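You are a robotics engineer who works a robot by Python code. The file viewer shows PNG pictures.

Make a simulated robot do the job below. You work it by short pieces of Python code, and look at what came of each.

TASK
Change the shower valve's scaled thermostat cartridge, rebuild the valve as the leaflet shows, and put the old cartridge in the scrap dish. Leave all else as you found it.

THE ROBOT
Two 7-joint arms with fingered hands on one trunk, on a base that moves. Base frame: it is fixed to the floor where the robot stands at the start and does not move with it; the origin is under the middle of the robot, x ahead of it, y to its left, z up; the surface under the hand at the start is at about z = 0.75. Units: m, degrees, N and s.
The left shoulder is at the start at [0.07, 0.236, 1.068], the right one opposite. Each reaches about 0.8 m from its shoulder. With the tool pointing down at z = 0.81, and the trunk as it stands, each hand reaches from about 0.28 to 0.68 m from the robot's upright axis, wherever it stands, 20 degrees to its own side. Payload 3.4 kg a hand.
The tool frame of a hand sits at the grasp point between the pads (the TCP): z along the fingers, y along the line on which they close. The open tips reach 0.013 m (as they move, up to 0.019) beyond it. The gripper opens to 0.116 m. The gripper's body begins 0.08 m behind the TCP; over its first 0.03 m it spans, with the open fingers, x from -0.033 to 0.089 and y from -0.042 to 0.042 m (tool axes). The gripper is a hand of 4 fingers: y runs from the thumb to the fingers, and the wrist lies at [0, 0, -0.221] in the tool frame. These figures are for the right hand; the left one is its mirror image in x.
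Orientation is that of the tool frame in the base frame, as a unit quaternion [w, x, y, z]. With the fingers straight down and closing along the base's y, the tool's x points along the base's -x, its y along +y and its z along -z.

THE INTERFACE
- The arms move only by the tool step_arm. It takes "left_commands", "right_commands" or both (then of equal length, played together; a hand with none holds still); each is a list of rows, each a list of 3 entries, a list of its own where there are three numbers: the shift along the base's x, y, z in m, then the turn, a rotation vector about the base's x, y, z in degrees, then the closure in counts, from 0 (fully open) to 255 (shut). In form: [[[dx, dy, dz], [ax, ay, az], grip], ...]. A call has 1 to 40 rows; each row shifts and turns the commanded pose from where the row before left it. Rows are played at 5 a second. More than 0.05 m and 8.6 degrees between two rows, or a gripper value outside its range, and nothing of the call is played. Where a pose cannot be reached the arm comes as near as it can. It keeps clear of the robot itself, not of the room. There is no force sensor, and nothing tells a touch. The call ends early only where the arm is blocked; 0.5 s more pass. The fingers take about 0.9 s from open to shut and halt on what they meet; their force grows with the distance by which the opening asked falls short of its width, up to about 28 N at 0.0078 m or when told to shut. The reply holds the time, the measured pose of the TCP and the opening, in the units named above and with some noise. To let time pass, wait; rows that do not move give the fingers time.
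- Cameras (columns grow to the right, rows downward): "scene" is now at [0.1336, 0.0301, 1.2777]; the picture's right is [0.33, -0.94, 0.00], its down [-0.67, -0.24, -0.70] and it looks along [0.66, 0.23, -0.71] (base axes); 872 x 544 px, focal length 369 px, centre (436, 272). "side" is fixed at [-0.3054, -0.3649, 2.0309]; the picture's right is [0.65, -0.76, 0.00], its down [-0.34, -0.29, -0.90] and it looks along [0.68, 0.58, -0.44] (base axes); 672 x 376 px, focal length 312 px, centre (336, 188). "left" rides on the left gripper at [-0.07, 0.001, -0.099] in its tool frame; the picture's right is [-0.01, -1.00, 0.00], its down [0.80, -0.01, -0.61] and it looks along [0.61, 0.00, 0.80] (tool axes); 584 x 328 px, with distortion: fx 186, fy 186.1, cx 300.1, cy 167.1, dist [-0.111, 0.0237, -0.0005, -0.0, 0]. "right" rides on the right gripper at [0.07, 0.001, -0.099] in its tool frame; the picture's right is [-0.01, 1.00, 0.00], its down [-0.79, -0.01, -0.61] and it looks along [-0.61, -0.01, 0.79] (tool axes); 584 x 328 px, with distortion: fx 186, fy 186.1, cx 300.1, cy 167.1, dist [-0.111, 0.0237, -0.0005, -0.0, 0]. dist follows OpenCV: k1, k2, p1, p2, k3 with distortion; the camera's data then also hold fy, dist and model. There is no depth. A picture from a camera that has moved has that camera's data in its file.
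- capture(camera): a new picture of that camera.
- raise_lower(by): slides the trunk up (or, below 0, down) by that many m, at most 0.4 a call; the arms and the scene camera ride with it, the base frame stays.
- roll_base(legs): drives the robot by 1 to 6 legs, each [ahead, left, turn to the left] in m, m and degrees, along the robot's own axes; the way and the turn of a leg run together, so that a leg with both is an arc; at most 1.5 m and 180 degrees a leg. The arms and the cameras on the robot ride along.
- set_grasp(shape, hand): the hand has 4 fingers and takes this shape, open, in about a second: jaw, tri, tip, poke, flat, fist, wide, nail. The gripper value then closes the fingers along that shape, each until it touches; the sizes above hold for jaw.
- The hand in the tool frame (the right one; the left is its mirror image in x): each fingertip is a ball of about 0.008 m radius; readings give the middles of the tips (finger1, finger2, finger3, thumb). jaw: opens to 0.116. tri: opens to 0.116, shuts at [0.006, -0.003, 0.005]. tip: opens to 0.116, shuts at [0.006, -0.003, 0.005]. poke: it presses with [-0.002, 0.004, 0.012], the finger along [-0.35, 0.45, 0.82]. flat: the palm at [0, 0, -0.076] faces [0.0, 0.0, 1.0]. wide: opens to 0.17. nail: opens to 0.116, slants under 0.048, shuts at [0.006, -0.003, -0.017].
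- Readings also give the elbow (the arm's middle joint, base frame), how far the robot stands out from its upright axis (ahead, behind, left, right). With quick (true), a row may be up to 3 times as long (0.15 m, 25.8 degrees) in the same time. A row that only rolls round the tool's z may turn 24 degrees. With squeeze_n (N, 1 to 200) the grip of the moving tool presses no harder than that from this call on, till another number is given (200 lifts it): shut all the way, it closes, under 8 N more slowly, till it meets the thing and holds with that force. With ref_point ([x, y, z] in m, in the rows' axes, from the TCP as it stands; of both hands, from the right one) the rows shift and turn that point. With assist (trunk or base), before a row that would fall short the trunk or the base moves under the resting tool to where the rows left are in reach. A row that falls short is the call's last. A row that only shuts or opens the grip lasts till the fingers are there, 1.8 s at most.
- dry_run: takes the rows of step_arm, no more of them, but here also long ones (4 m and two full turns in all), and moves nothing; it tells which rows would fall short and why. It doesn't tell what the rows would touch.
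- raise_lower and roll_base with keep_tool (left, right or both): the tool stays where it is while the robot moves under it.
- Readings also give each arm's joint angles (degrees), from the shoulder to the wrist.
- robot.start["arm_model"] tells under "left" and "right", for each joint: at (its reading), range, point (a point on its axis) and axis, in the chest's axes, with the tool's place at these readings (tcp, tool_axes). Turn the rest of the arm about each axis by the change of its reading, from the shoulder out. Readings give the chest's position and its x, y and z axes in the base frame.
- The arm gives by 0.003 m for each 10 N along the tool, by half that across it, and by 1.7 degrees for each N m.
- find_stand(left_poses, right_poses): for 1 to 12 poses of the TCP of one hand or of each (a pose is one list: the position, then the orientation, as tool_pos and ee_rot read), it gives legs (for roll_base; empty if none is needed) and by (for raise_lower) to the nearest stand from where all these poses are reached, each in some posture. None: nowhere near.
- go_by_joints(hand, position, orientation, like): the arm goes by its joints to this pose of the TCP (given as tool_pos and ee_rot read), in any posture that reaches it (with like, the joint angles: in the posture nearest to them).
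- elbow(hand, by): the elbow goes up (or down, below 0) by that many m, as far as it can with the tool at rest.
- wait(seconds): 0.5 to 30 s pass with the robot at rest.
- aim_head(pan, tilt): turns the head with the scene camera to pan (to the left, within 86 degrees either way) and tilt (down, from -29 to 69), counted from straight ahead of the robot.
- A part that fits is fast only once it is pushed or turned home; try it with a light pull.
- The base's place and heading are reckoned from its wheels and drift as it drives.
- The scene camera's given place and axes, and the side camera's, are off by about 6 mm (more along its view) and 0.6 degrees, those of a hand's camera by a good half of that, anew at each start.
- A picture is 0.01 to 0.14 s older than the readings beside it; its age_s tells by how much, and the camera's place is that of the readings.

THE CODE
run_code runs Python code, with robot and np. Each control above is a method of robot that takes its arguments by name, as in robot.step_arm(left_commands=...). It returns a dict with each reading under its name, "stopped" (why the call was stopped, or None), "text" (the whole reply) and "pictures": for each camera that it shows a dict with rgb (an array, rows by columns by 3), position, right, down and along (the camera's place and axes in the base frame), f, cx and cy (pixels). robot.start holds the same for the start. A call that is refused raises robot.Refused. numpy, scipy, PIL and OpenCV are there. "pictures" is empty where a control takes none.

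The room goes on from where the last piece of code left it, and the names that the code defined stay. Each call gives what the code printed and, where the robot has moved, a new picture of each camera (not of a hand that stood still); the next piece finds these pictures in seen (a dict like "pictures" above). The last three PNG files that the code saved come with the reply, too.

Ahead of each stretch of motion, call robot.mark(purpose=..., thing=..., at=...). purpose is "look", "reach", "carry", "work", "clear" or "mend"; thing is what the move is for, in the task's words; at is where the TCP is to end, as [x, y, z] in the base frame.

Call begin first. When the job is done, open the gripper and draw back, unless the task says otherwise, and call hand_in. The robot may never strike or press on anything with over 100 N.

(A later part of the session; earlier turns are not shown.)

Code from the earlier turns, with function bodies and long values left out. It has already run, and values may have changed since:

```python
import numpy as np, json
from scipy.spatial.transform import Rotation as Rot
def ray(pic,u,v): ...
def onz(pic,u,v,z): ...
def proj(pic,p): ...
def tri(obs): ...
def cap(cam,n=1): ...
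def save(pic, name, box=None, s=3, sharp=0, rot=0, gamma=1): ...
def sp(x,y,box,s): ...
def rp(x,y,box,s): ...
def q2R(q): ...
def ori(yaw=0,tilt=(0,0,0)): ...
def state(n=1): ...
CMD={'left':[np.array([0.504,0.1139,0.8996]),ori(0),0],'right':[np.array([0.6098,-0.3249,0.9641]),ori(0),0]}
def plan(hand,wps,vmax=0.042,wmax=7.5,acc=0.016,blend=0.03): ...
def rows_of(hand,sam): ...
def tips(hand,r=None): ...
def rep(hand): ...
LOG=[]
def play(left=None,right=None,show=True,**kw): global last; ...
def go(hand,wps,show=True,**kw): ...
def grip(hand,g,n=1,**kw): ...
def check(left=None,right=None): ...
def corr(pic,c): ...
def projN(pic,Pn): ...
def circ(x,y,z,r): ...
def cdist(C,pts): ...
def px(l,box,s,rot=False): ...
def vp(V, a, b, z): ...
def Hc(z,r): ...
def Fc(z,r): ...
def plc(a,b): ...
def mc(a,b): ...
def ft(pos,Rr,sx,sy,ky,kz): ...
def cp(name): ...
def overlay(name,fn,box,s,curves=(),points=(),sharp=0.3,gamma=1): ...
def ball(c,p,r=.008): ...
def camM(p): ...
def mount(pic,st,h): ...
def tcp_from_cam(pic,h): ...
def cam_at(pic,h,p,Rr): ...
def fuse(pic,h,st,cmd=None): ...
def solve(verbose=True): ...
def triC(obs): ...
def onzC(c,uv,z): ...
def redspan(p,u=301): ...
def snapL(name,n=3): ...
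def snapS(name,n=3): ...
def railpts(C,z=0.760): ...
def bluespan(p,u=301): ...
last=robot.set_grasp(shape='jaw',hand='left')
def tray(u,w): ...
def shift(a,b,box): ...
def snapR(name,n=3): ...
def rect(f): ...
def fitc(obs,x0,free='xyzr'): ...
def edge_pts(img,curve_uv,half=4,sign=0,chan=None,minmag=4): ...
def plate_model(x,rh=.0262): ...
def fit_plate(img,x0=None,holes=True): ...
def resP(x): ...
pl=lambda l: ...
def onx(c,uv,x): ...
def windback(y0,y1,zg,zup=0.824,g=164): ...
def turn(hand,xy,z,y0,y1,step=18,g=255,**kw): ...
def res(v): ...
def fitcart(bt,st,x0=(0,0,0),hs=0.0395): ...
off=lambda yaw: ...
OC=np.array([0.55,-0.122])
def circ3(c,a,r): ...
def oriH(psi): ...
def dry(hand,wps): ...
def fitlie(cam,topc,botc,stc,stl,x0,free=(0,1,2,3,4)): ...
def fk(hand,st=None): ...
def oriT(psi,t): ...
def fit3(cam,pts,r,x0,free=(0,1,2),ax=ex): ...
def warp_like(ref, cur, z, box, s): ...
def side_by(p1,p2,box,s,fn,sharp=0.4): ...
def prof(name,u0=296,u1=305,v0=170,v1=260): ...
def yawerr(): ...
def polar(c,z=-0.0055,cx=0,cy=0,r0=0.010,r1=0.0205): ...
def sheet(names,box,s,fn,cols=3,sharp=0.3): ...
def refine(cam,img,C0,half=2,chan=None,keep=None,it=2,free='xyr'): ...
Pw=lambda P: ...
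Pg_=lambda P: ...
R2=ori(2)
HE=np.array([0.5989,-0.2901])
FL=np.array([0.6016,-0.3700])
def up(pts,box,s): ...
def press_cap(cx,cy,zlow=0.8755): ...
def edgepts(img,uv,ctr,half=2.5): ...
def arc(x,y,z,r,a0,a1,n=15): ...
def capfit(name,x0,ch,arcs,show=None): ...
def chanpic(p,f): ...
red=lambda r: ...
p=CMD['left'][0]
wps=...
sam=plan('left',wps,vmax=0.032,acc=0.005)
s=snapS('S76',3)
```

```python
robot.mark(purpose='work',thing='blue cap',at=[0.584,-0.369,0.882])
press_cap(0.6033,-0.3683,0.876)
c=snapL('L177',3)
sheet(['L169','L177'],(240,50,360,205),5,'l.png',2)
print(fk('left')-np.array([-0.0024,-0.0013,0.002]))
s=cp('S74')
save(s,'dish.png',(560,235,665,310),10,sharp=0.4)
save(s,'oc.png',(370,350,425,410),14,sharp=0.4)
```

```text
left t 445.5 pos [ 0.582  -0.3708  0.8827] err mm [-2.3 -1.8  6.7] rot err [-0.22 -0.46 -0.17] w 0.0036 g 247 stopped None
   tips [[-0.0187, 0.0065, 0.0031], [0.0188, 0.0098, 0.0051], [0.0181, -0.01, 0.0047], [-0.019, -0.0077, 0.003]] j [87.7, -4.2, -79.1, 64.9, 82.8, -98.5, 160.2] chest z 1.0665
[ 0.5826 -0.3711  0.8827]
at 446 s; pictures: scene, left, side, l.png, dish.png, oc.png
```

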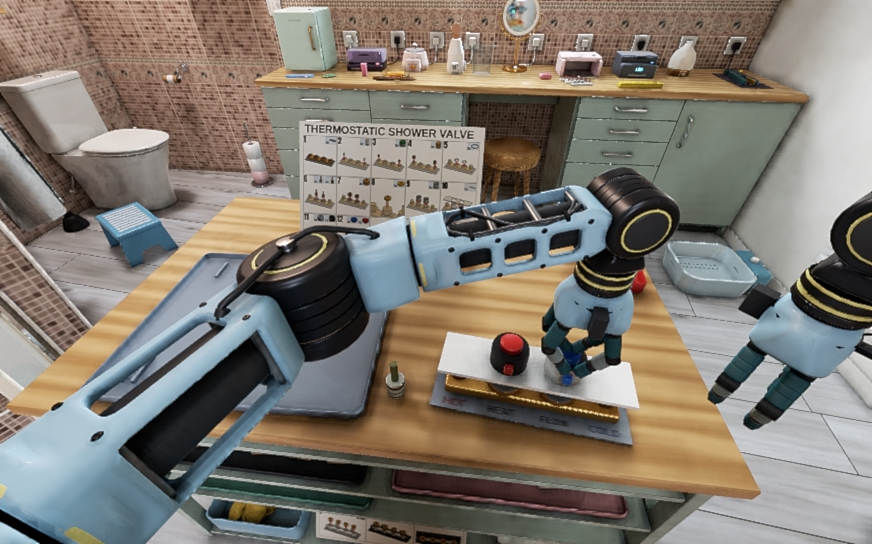

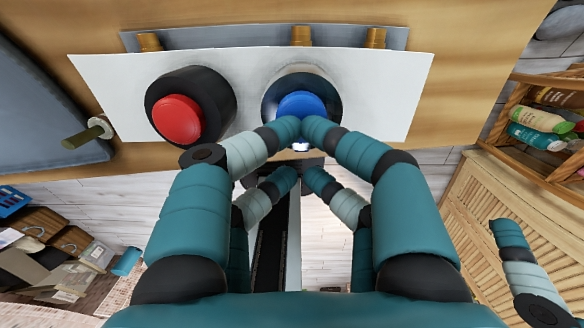

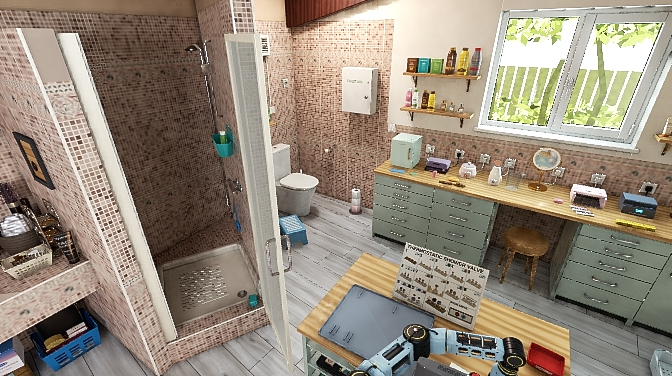

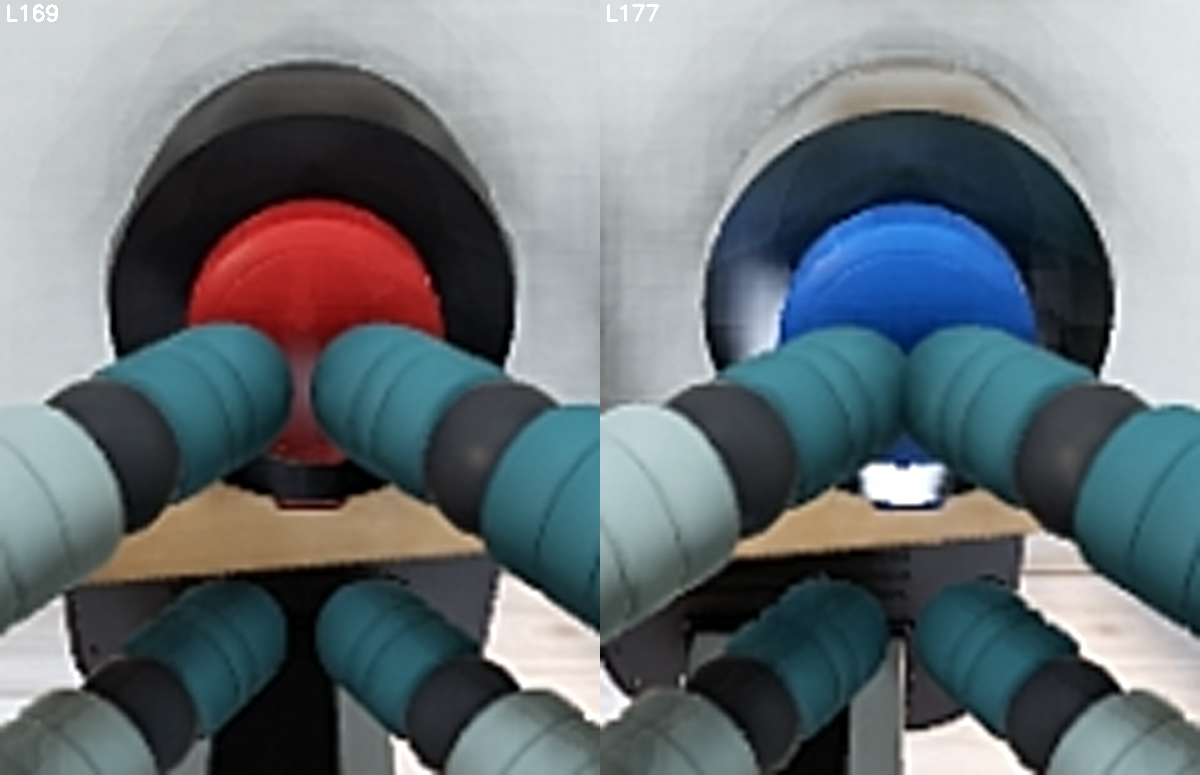

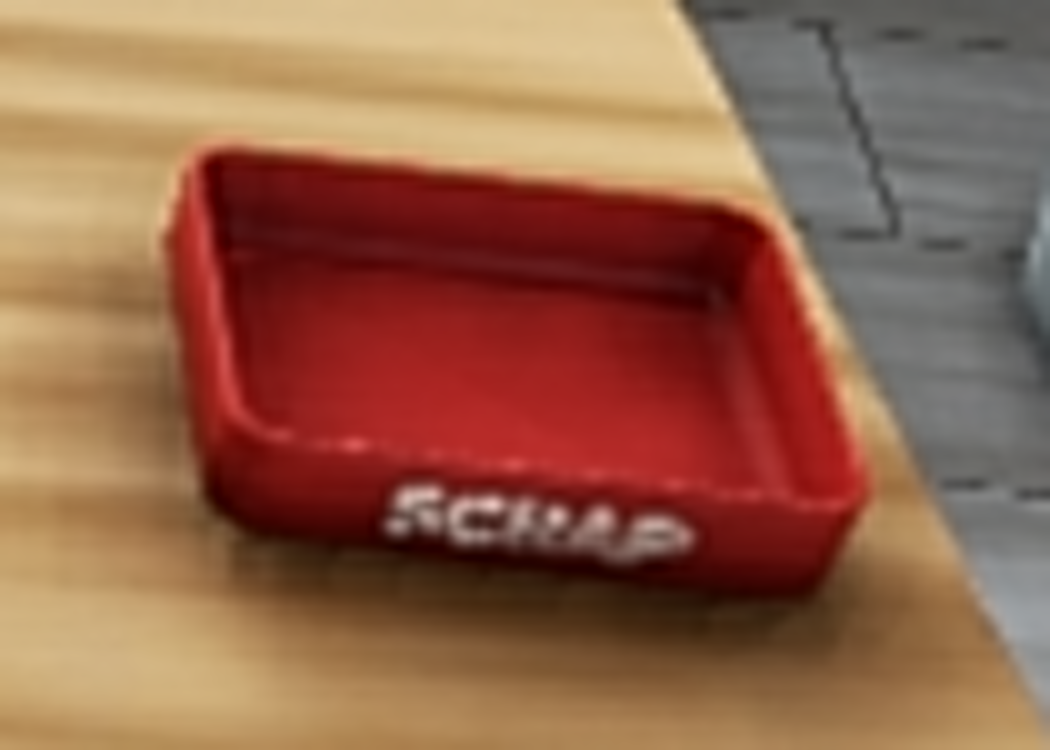

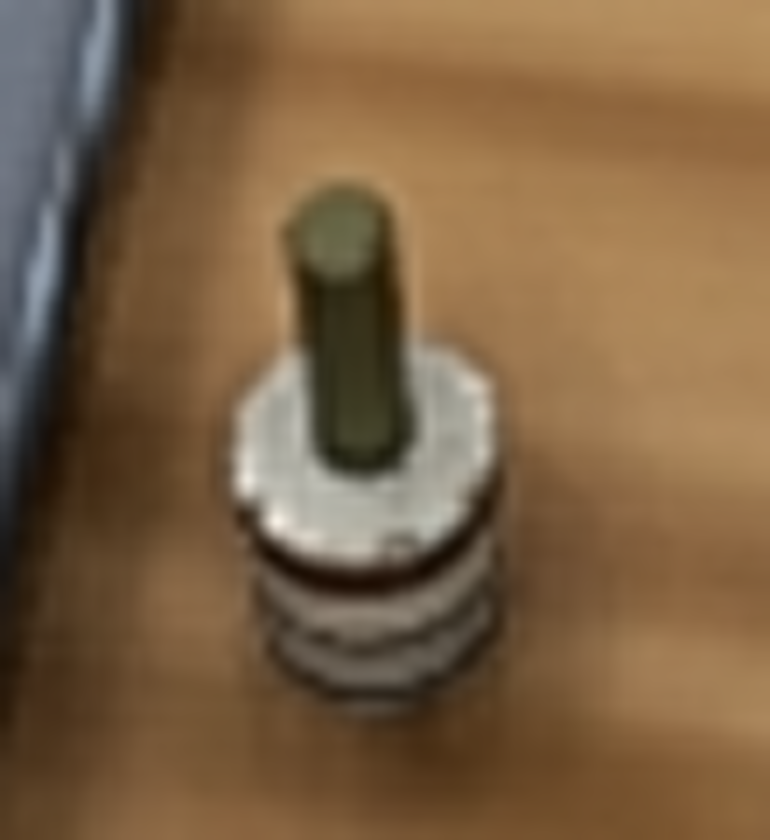

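```python
s=cp('S74')
D=lambda p:up([p],(560,235),10)[0]
print('base front', [np.round(onzC(s,D(p),0.75),4) for p in [(250,535),(520,572),(800,595)]])
for h in (0.775,0.78,0.785):
    print(h,[np.round(onzC(s,D(p),h)[:2],3) for p in [(270,437),(520,467),(830,505),(205,148),(745,200),(215,300),(820,360)]])
print('floor back',[np.round(onzC(s,D(p),0.754),3) for p in [(240,250),(700,305)]])
O=lambda p:up([p],(370,350),14)[0]
print('stem top',onzC(s,O((343,232)),0.82),'body top',onzC(s,O((366,455)),0.78))
print('table edge',[np.round(onzC(s,p,0.75),3) for p in [(12,408),(758,492),(621,220)]])
print(OC)
st=robot.start['text'];print(st[st.find('stands'):][:120])
print([ (l['clock'],l['stands out']) for l in LOG[:6]])
# triangulate old cartridge from hand pictures
save(cp('L155'),'a.png',(400,80,520,180),8,sharp=0.3)
save(cp('L165'),'b.png',(130,105,200,175),12,sharp=0.3)
```

```text
base front [array([ 0.8933, -0.4342,  0.75  ]), array([ 0.8954, -0.4897,  0.75  ]), array([ 0.9027, -0.5467,  0.75  ])]
0.775 [array([ 0.896, -0.432]), array([ 0.9  , -0.483]), array([ 0.903, -0.544]), array([ 1.001, -0.423]), array([ 1.011, -0.543]), array([ 0.942, -0.423]), array([ 0.953, -0.55 ])]
0.78 [array([ 0.89 , -0.431]), array([ 0.893, -0.481]), array([ 0.897, -0.542]), array([ 0.994, -0.422]), array([ 1.004, -0.54 ]), array([ 0.935, -0.422]), array([ 0.946, -0.547])]
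0.785 [array([ 0.884, -0.429]), array([ 0.887, -0.479]), array([ 0.89 , -0.539]), array([ 0.986, -0.42 ]), array([ 0.996, -0.538]), array([ 0.929, -0.42 ]), array([ 0.939, -0.545])]
floor back [array([ 0.992, -0.436,  0.754]), array([ 0.997, -0.538,  0.754])]
stem top [ 0.5532 -0.1225  0.82  ] body top [ 0.5519 -0.1228  0.78  ]
table edge [array([0.375, 0.456, 0.75 ]), array([ 0.53 , -0.637,  0.75 ]), array([ 1.207, -0.546,  0.75 ])]
[ 0.55  -0.122]
stands out: [0.556, 0.263, 0.566, 0.34]
chest position: [0.0035, 0.0009, 1.0687]
chest axes: [[1.0, 0.0, -0.0027], [0.0,
[(10.6, [0.595, 0.263, 0.395, 0.528]), (12.3, [0.594, 0.263, 0.322, 0.528]), (13.3, [0.593, 0.263, 0.327, 0.528]), (14.2, [0.593, 0.263, 0.326, 0.528]), (15.9, [0.593, 0.263, 0.323, 0.528]), (21.8, [0.555, 0.263, 0.673, 0.525])]
at 446 s; pictures: a.png, b.png
```

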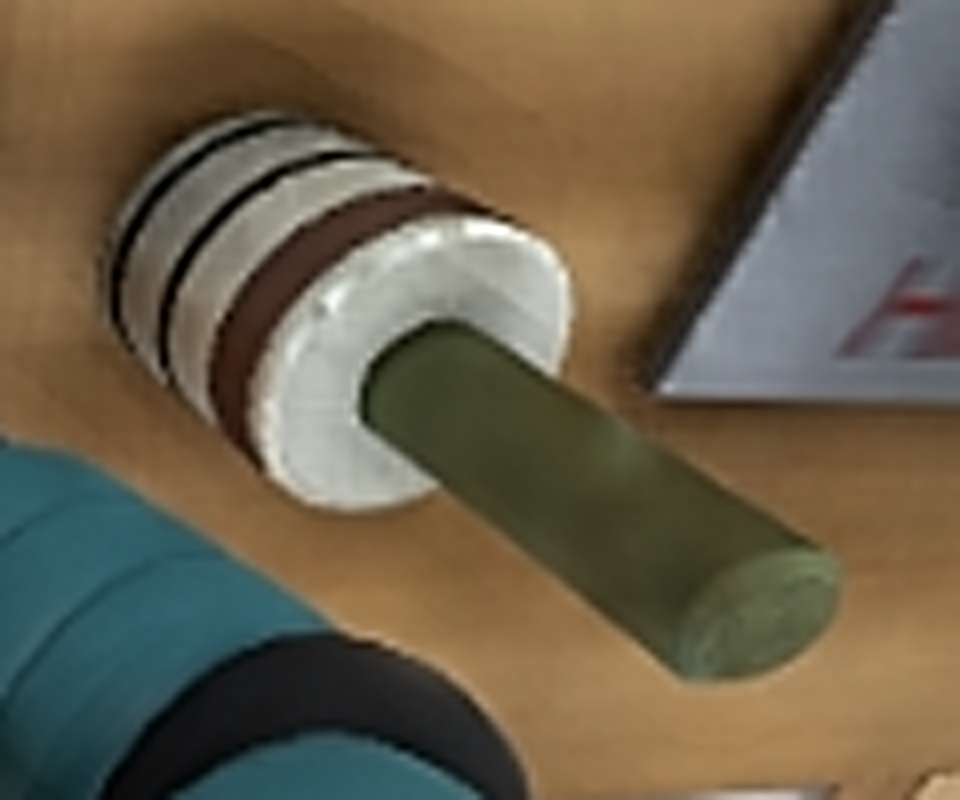

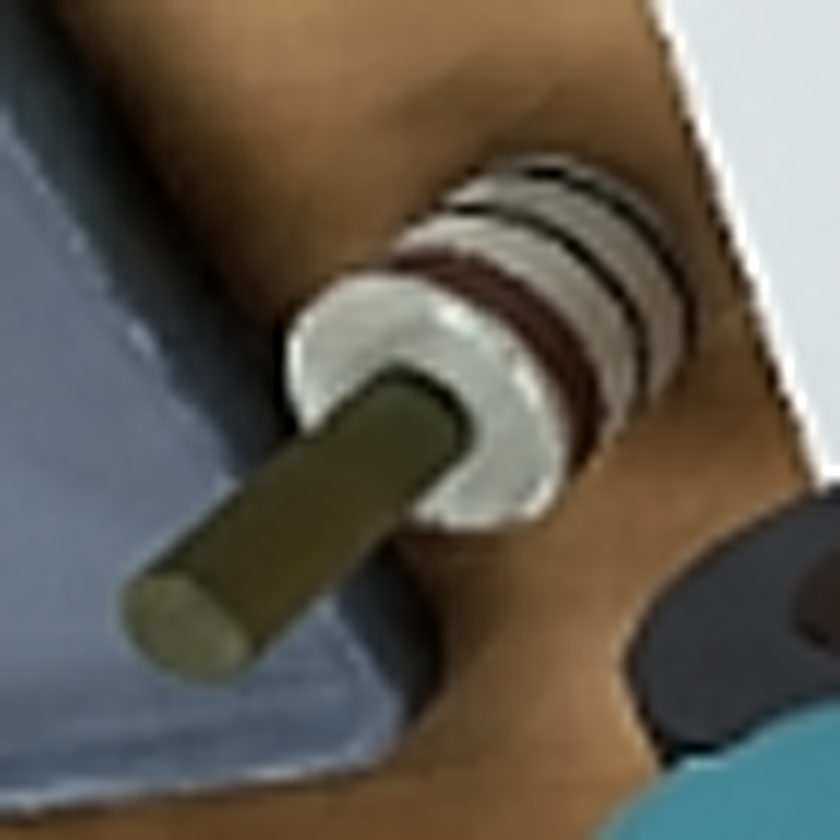

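```python
print('stem top',triC([(cp('L155'),up([(760,613)],(400,80),8)[0]),(cp('L165'),up([(185,628)],(130,105),12)[0])]) if True else '')
B0=np.array([0.1013,-0.2909,0])
def emu(p,R,fwd,turn,lft=0):
    # pose as seen from the present stand, if the base had moved by (fwd,lft,turn)
    Q=Rot.from_euler('z',-turn,degrees=True)
    return B0+Q.apply(np.array(p)-B0-np.array([fwd,lft,0])),Q*R
for fwd,turn,til in [(0.075,8,25),(0.075,8,20),(0.075,14,20),(0.075,14,15),(0.085,0,30)]:
    p,Rr=emu([0.94,-0.48,0.775],oriT(2,til),fwd,turn)
    print(fwd,turn,til,np.round(p,3));dry('right',[(p+[-0.03,0,0.06],Rr,255),(p,Rr,255)])
cr=snapR('R200',1);save(cr,'r.png',None,2)
save(cp('L177'),'l.png',(200,130,400,300),5,gamma=0.6)
```

```text
stem top (array([ 0.5532, -0.1229,  0.8234]), [4.425039731227556e-05, 4.4250397312330454e-05])
0.075 8 25 [ 0.831 -0.584  0.775]
every row is in reach
right fingertips at the last pose, as now bent (base frame): [[0.818, -0.555, 0.763], [0.852, -0.559, 0.779], [0.846, -0.621, 0.779], [0.812, -0.617, 0.763]]
0.075 8 20 [ 0.831 -0.584  0.775]
right hand would fall short: row 2 (row 2: the arm is stretched; short by 0.018 m and 0.0 degrees; no clear posture reaches the last pose from here; it does with the base 0.1 m ahead and 0.0 to the left; it does with the tool turned by [-3.0, -30.0, 0.0] degrees about the base axes; with assist the robot looks for a place from which the rows are in reach)
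right fingertips at the last pose, as now bent (base frame): [[0.817, -0.555, 0.764], [0.852, -0.559, 0.777], [0.846, -0.621, 0.777], [0.811, -0.617, 0.764]]
0.075 14 20 [ 0.797 -0.659  0.775]
every row is in reach
right fingertips at the last pose, as now bent (base frame): [[0.786, -0.629, 0.764], [0.821, -0.636, 0.777], [0.808, -0.698, 0.777], [0.773, -0.689, 0.764]]
0.075 14 15 [ 0.797 -0.659  0.775]
right hand would fall short: row 2 (row 2: the arm is stretched; short by 0.009 m and 0.0 degrees; the last pose is in reach with the trunk moved by -0.05 m; with assist the robot looks for a place from which the rows are in reach)
right fingertips at the last pose, as now bent (base frame): [[0.785, -0.628, 0.766], [0.821, -0.636, 0.776], [0.808, -0.698, 0.776], [0.772, -0.689, 0.766]]
0.085 0 30 [ 0.855 -0.48   0.775]
every row is in reach
right fingertips at the last pose, as now bent (base frame): [[0.838, -0.453, 0.762], [0.871, -0.451, 0.781], [0.874, -0.514, 0.781], [0.841, -0.515, 0.762]]
at 446 s; pictures: scene, side, r.png, l.png
```

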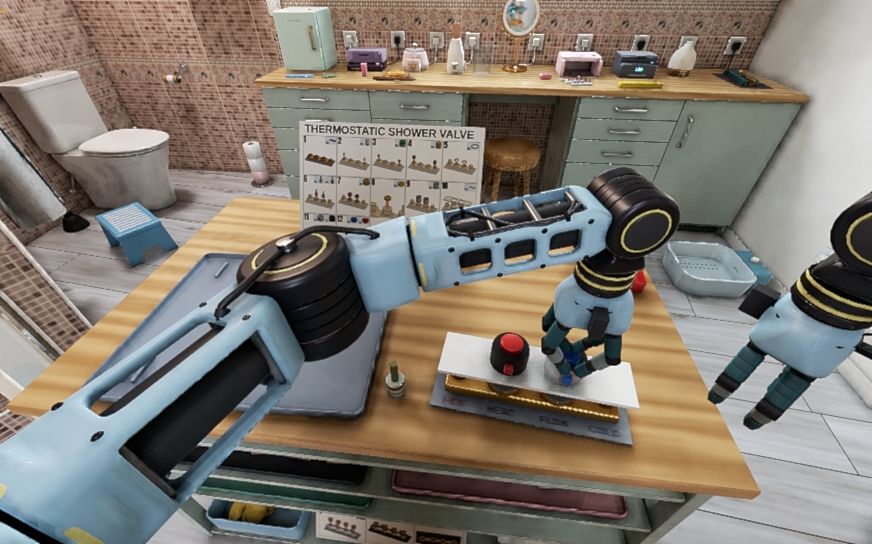

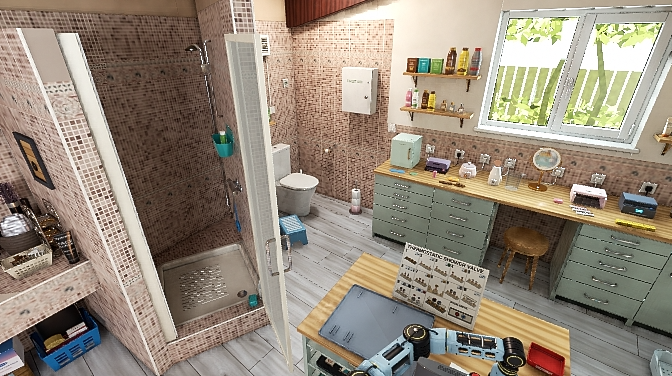

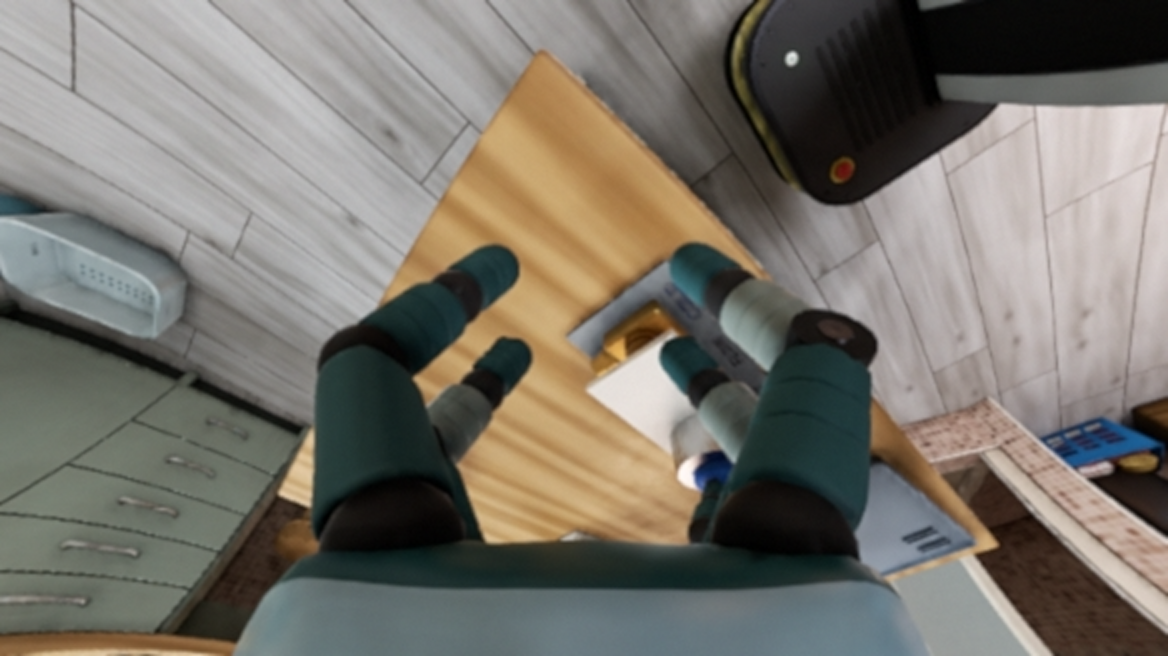

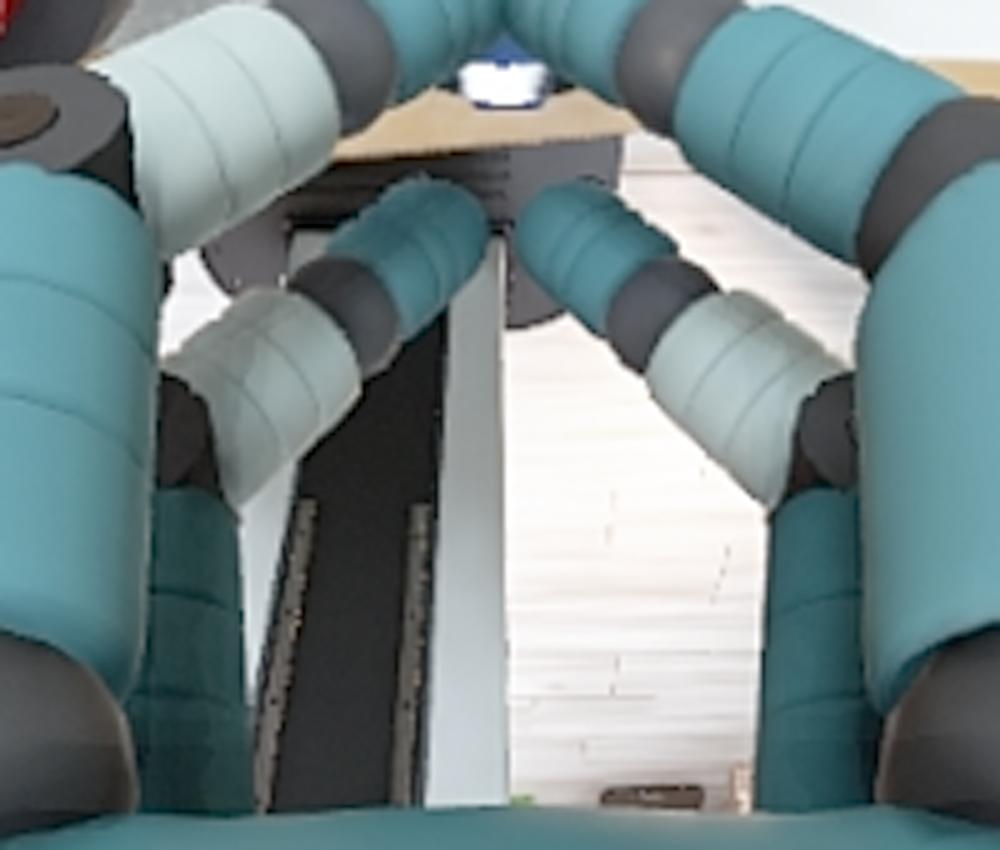

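```python
cr=cp('R200')
for h in (0.05,0.1,0.2):
    print(h,[np.round(onzC(cr,np.array(p)/2,h)[:2],3) for p in [(725,50),(745,110),(780,175),(800,192)]])
for h in (0.2,0.25,0.3):
    print('top',h,[np.round(onzC(cr,np.array(p)/2,h)[:2],3) for p in [(748,60),(790,155),(830,205),(900,175),(990,115)]])
print('table edge',[np.round(onzC(cr,np.array(p)/2,0.75)[:2],3) for p in [(540,50),(690,190),(995,545)]])
s=snapS('S77',2)
save(s,'s.png',(0,380,872,544),1.7,gamma=0.7)
```

```text
0.05 [array([ 0.281, -0.462]), array([ 0.306, -0.33 ]), array([ 0.307, -0.141]), array([ 0.283, -0.067])]
0.1 [array([ 0.292, -0.47 ]), array([ 0.316, -0.344]), array([ 0.318, -0.165]), array([ 0.295, -0.095])]
0.2 [array([ 0.316, -0.485]), array([ 0.337, -0.373]), array([ 0.338, -0.214]), array([ 0.318, -0.152])]
top 0.2 [array([ 0.29 , -0.445]), array([ 0.303, -0.238]), array([ 0.274, -0.08 ]), array([ 0.117, -0.045]), array([-0.075, -0.049])]
top 0.25 [array([ 0.304, -0.455]), array([ 0.316, -0.261]), array([ 0.289, -0.112]), array([ 0.141, -0.079]), array([-0.039, -0.084])]
top 0.3 [array([ 0.317, -0.465]), array([ 0.328, -0.284]), array([ 0.303, -0.145]), array([ 0.165, -0.114]), array([-0.003, -0.118])]
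table edge [array([ 0.53 , -0.638]), array([ 0.509, -0.512]), array([0.38 , 0.455])]
at 446 s; pictures: s.png
```

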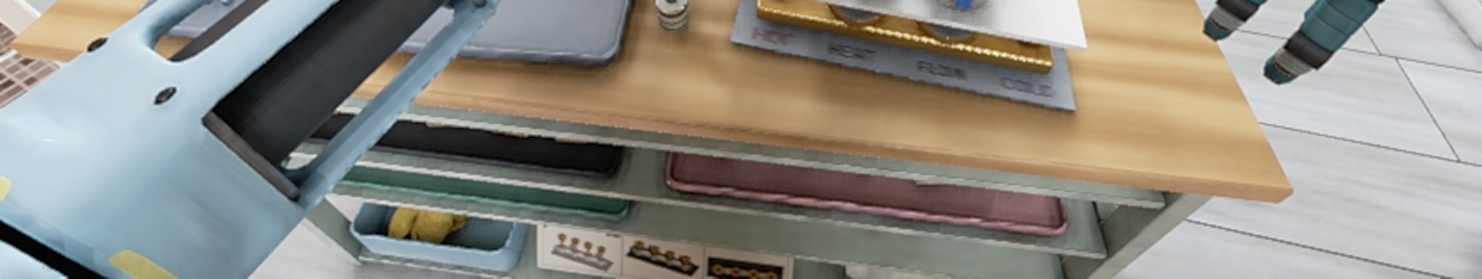

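```python
robot.mark(purpose='clear',thing='blue cap',at=[0.46,0.02,0.94])
p=CMD['left'][0]
wps=[dict(p=[p[0],p[1],0.92],v=0.02,b=0.015),dict(p=[0.46,0.02,0.94],g=0)]
go('left',wps,vmax=0.045,acc=0.016)
s=snapS('S78',6)
side_by(cp('S5'),s,(430,310,650,450),3.2,'s.png')
a=cp('S5');b=s
blu=lambda r:r[...,2]-r[...,0]
print('brass',shift(a,b,(450,380,610,430)))
print('red tab',shift(chanpic(a,red),chanpic(b,red),(499,363,517,381)))
print('blue tab',shift(chanpic(a,blu),chanpic(b,blu),(558,375,575,392)))
print('red cap',shift(chanpic(a,red),chanpic(b,red),(503,338,525,362)))
print('blue cap',shift(chanpic(a,blu),chanpic(b,blu),(555,350,585,372)))
save(s,'s2.png',(470,320,610,410),9,sharp=0.4)
print('tray rim',[np.round(onzC(s,p,0.766),3) for p in [(366,410),(374,370),(384,330)]])
```

```text
left t 449.7 pos [0.4586 0.0185 0.9371] err mm [-1.4 -1.5 -2.9] rot err [-0.    0.23 -0.05] w 0.1159 g 0 stopped None
   tips [[-0.0189, 0.0661, 0.0054], [0.0193, 0.0661, 0.0052], [0.0186, -0.0663, 0.0036], [-0.0168, -0.0665, 0.0052]] j [94.1, 81.6, -75.0, 127.3, 102.4, -104.7, 139.3] chest z 1.0673
brass (array([ 0.7159, -1.8769], dtype=float32), 0.994)
red tab (array([ 1.4926, -2.2727], dtype=float32), 0.998)
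blue tab (array([ 1.9818, -2.4834], dtype=float32), 0.989)
red cap (array([ 1.0882, -2.3137], dtype=float32), 0.976)
blue cap (array([ 1.5253, -2.0545], dtype=float32), 0.994)
tray rim [array([ 0.5  , -0.093,  0.766]), array([ 0.571, -0.078,  0.766]), array([ 0.657, -0.064,  0.766])]
at 450 s; pictures: scene, left, side, s.png, s2.png
```

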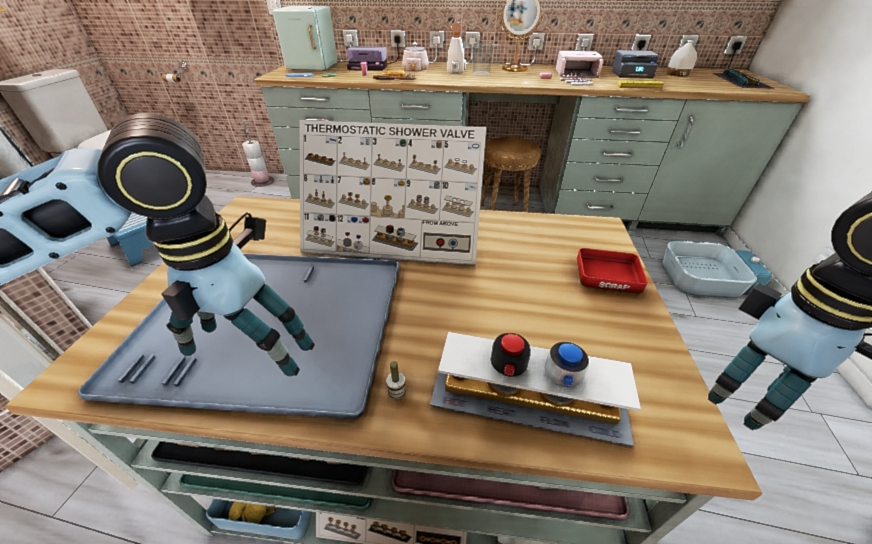

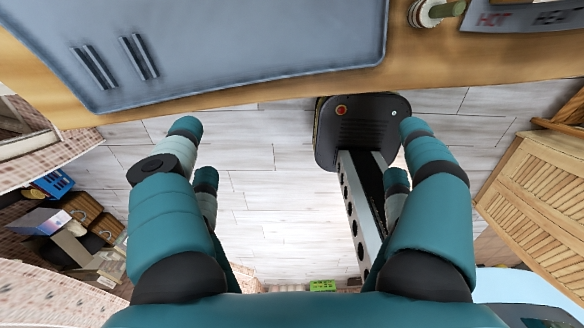

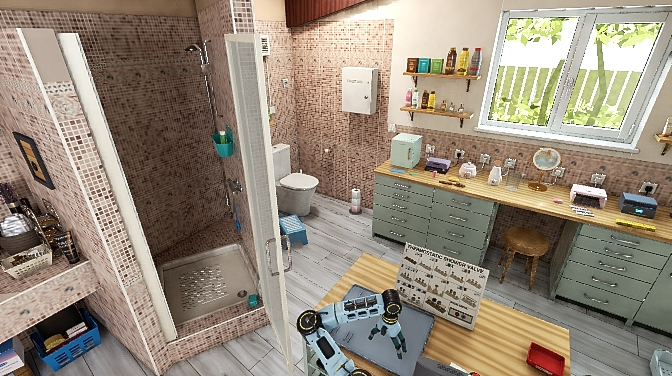

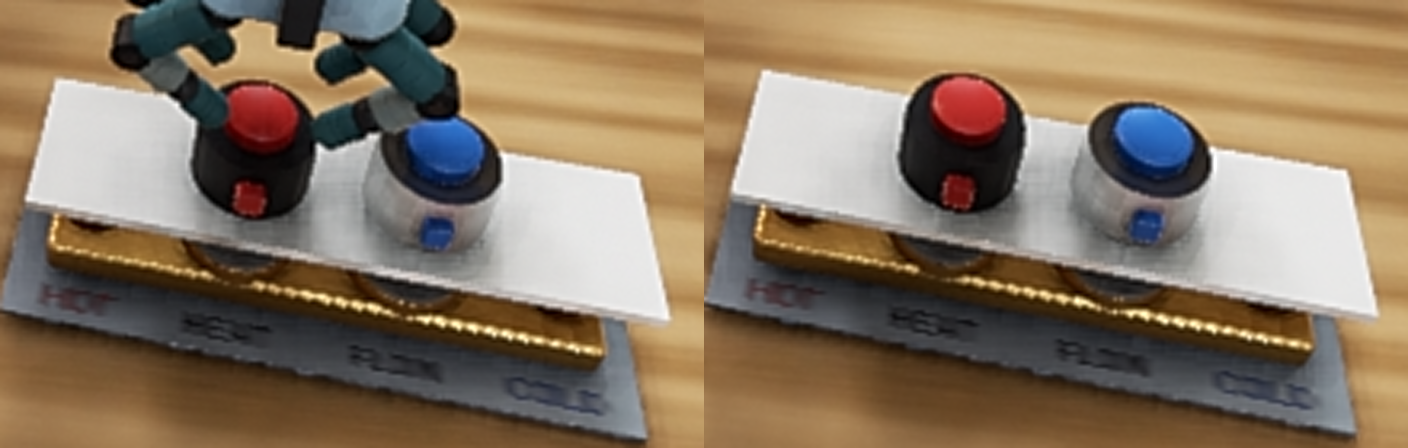

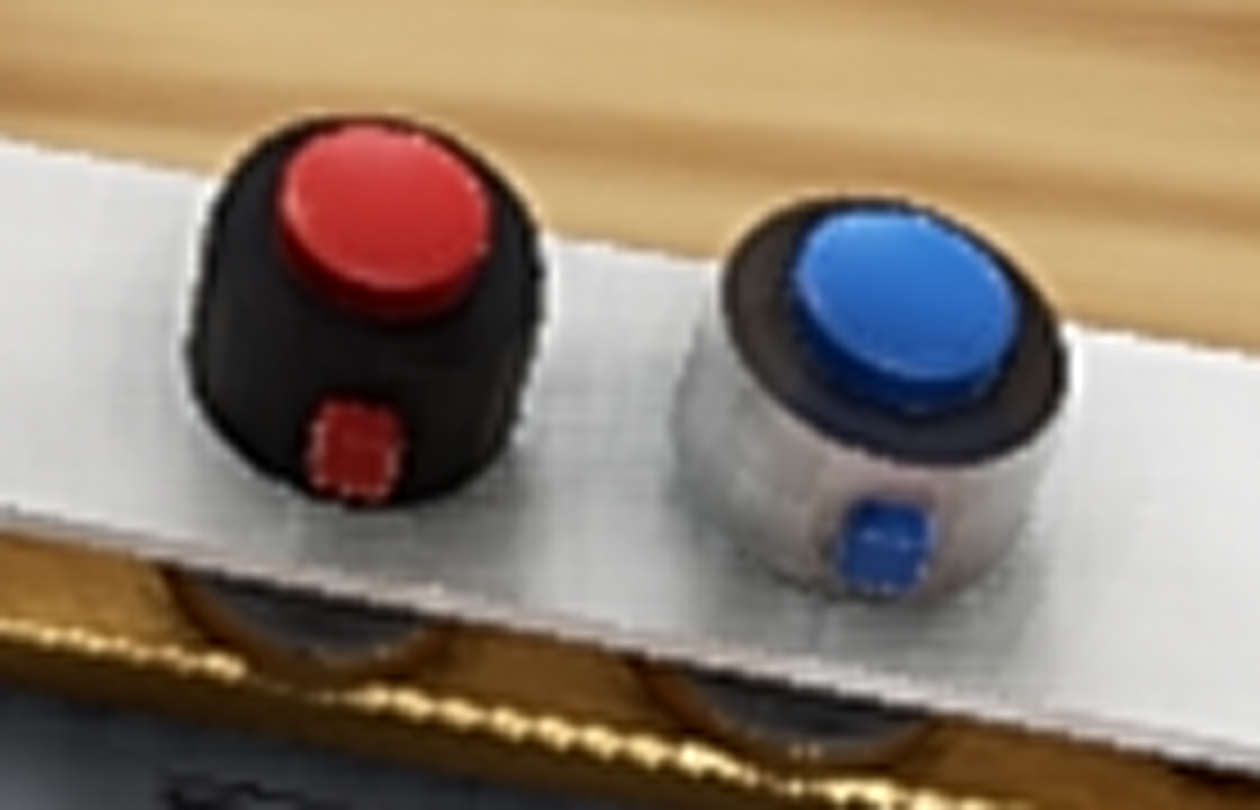

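```python
s=snapS('S79',12)
save(s,'leaf.png',(295,115,492,270),7,sharp=0.6)
save(s,'leaf2.png',(365,212,485,262),12,sharp=0.6)
```

```text
at 450 s; pictures: leaf.png, leaf2.png
```

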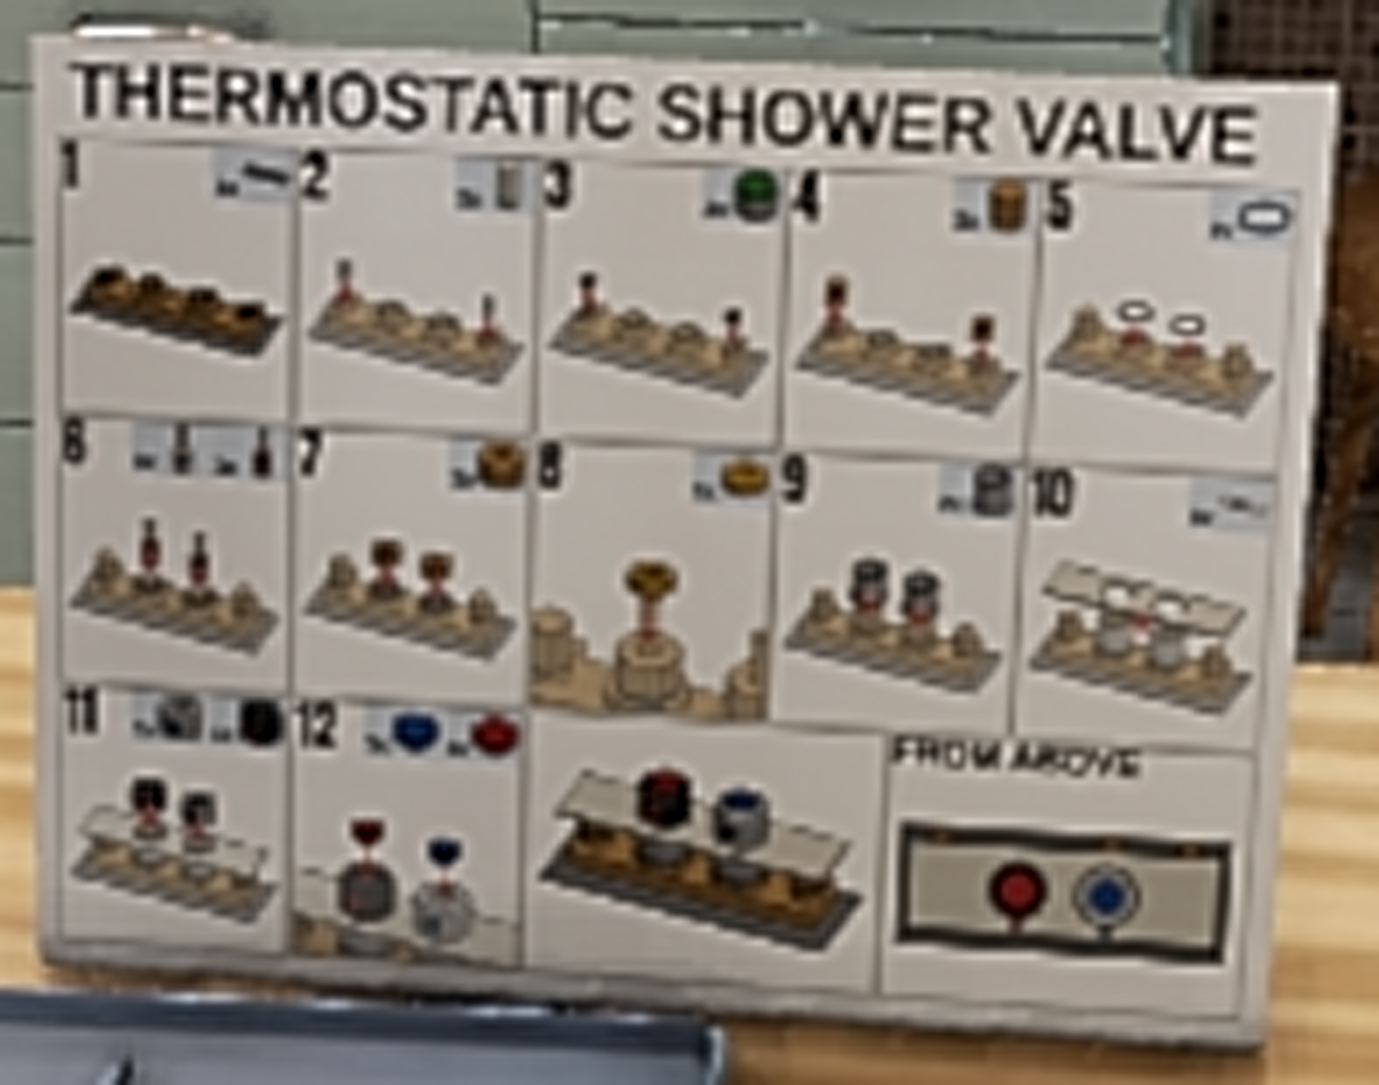

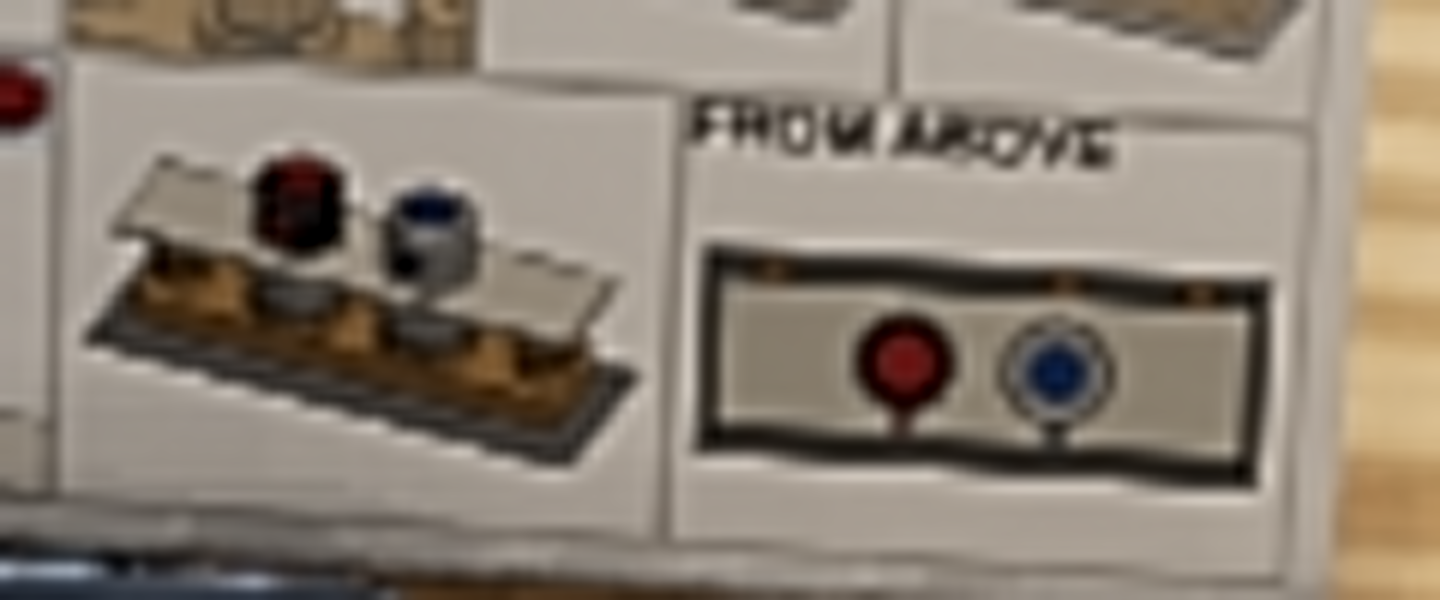

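```python
robot.mark(purpose='reach',thing='old cartridge',at=[0.553,-0.123,0.774])
b0=np.array(last['robot x, y, heading'])
last=robot.roll_base(legs=[[0.075,0,14]]);LOG.append({k:v for k,v in last.items() if k!='pictures'})
print(last['text'][:1600])
b1=np.array(last['robot x, y, heading'])
Q=Rot.from_euler('z',b1[2]-b0[2],degrees=True)
for h in CMD:
    p,Rr,g=CMD[h];CMD[h]=[np.array([b1[0],b1[1],0])+Q.apply(p-np.array([b0[0],b0[1],0])),Q*Rr,g];rep(h)
s=snapS('S80',4)
overlay('S80','s.png',(380,250,800,520),3.2,curves=[circ(*HE,0.868,0.016),circ(*FL,0.868,0.016),circ(0.553,-0.123,0.78,0.015)],points=[[0.553,-0.123,0.82],[0.8933,-0.4342,0.75],[0.9027,-0.5467,0.75]])
```

```text
clock: 451.3
left_tool_pos: [0.4428, 0.1087, 0.938]
left_ee_rot: [-0.003, -0.145, 0.989, -0.001]
left_gripper_width: 0.1159
left_shape: jaw
left_fingertips: [[-0.0189, 0.0661, 0.0054], [0.0193, 0.0661, 0.0052], [0.0186, -0.0663, 0.0036], [-0.0168, -0.0665, 0.0052]]
left_joint angles: [94.1, 81.5, -75.0, 127.3, 102.4, -104.7, 139.4]
left_elbow: [0.1785, 0.246, 1.0783]
right_tool_pos: [0.6835, -0.4208, 0.9113]
right_ee_rot: [-0.001, -0.536, 0.844, -0.002]
right_gripper_width: 0.0472
right_shape: jaw
right_fingertips: [[0.0193, 0.0314, 0.0045], [-0.0198, 0.0312, 0.0052], [-0.0188, -0.0321, 0.005], [0.0192, -0.0307, 0.0046]]
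right_joint angles: [83.1, 60.0, -69.7, 107.1, 90.7, -104.8, -93.6]
right_elbow: [0.5162, -0.6648, 1.0553]
trunk travel left (down, up): [-0.573, 0.367]
robot x, y, heading: [0.1729, -0.2811, 14.5]
stands out: [0.523, 0.263, 0.569, 0.531]
chest position: [0.1789, -0.2762, 1.0662]
chest axes: [[0.9673, 0.2537, -0.0028], [-0.2537, 0.9673, -0.0004], [0.0026, 0.0011, 1.0]]
head pan, tilt: [13.9, 39.9]
left t 451.3 pos [0.4428 0.1087 0.938 ] err mm [ 0.5 -1.  -2. ] rot err [-0.16  0.32  0.18] w 0.1159 g 0 stopped None
   tips [[-0.0189, 0.0661, 0.0054], [0.0193, 0.0661, 0.0052], [0.0186, -0.0663, 0.0036], [-0.0168, -0.0665, 0.0052]] j [94.1, 81.5, -75.0, 127.3, 102.4, -104.7, 139.4] chest z 1.0662
right t 451.3 pos [ 0.6835 -0.4208  0.9113] err mm [ 1.6 -3.7  1.3] rot err [-0.26 -0.03  0.34] w 0.0472 g 150 stopped None
   tips [[0.0193, 0.0314, 0.0045], [-0.0198, 0.0312, 0.0052], [-0.0188, -0.0321, 0.005], [0.0192, -0.0307, 0.0046]] j [83.1, 60.0, -69.7, 107.1, 90.7, -104.8, -93.6] chest z 1.0662
at 451 s; pictures: scene, right, left, side, s.png
```

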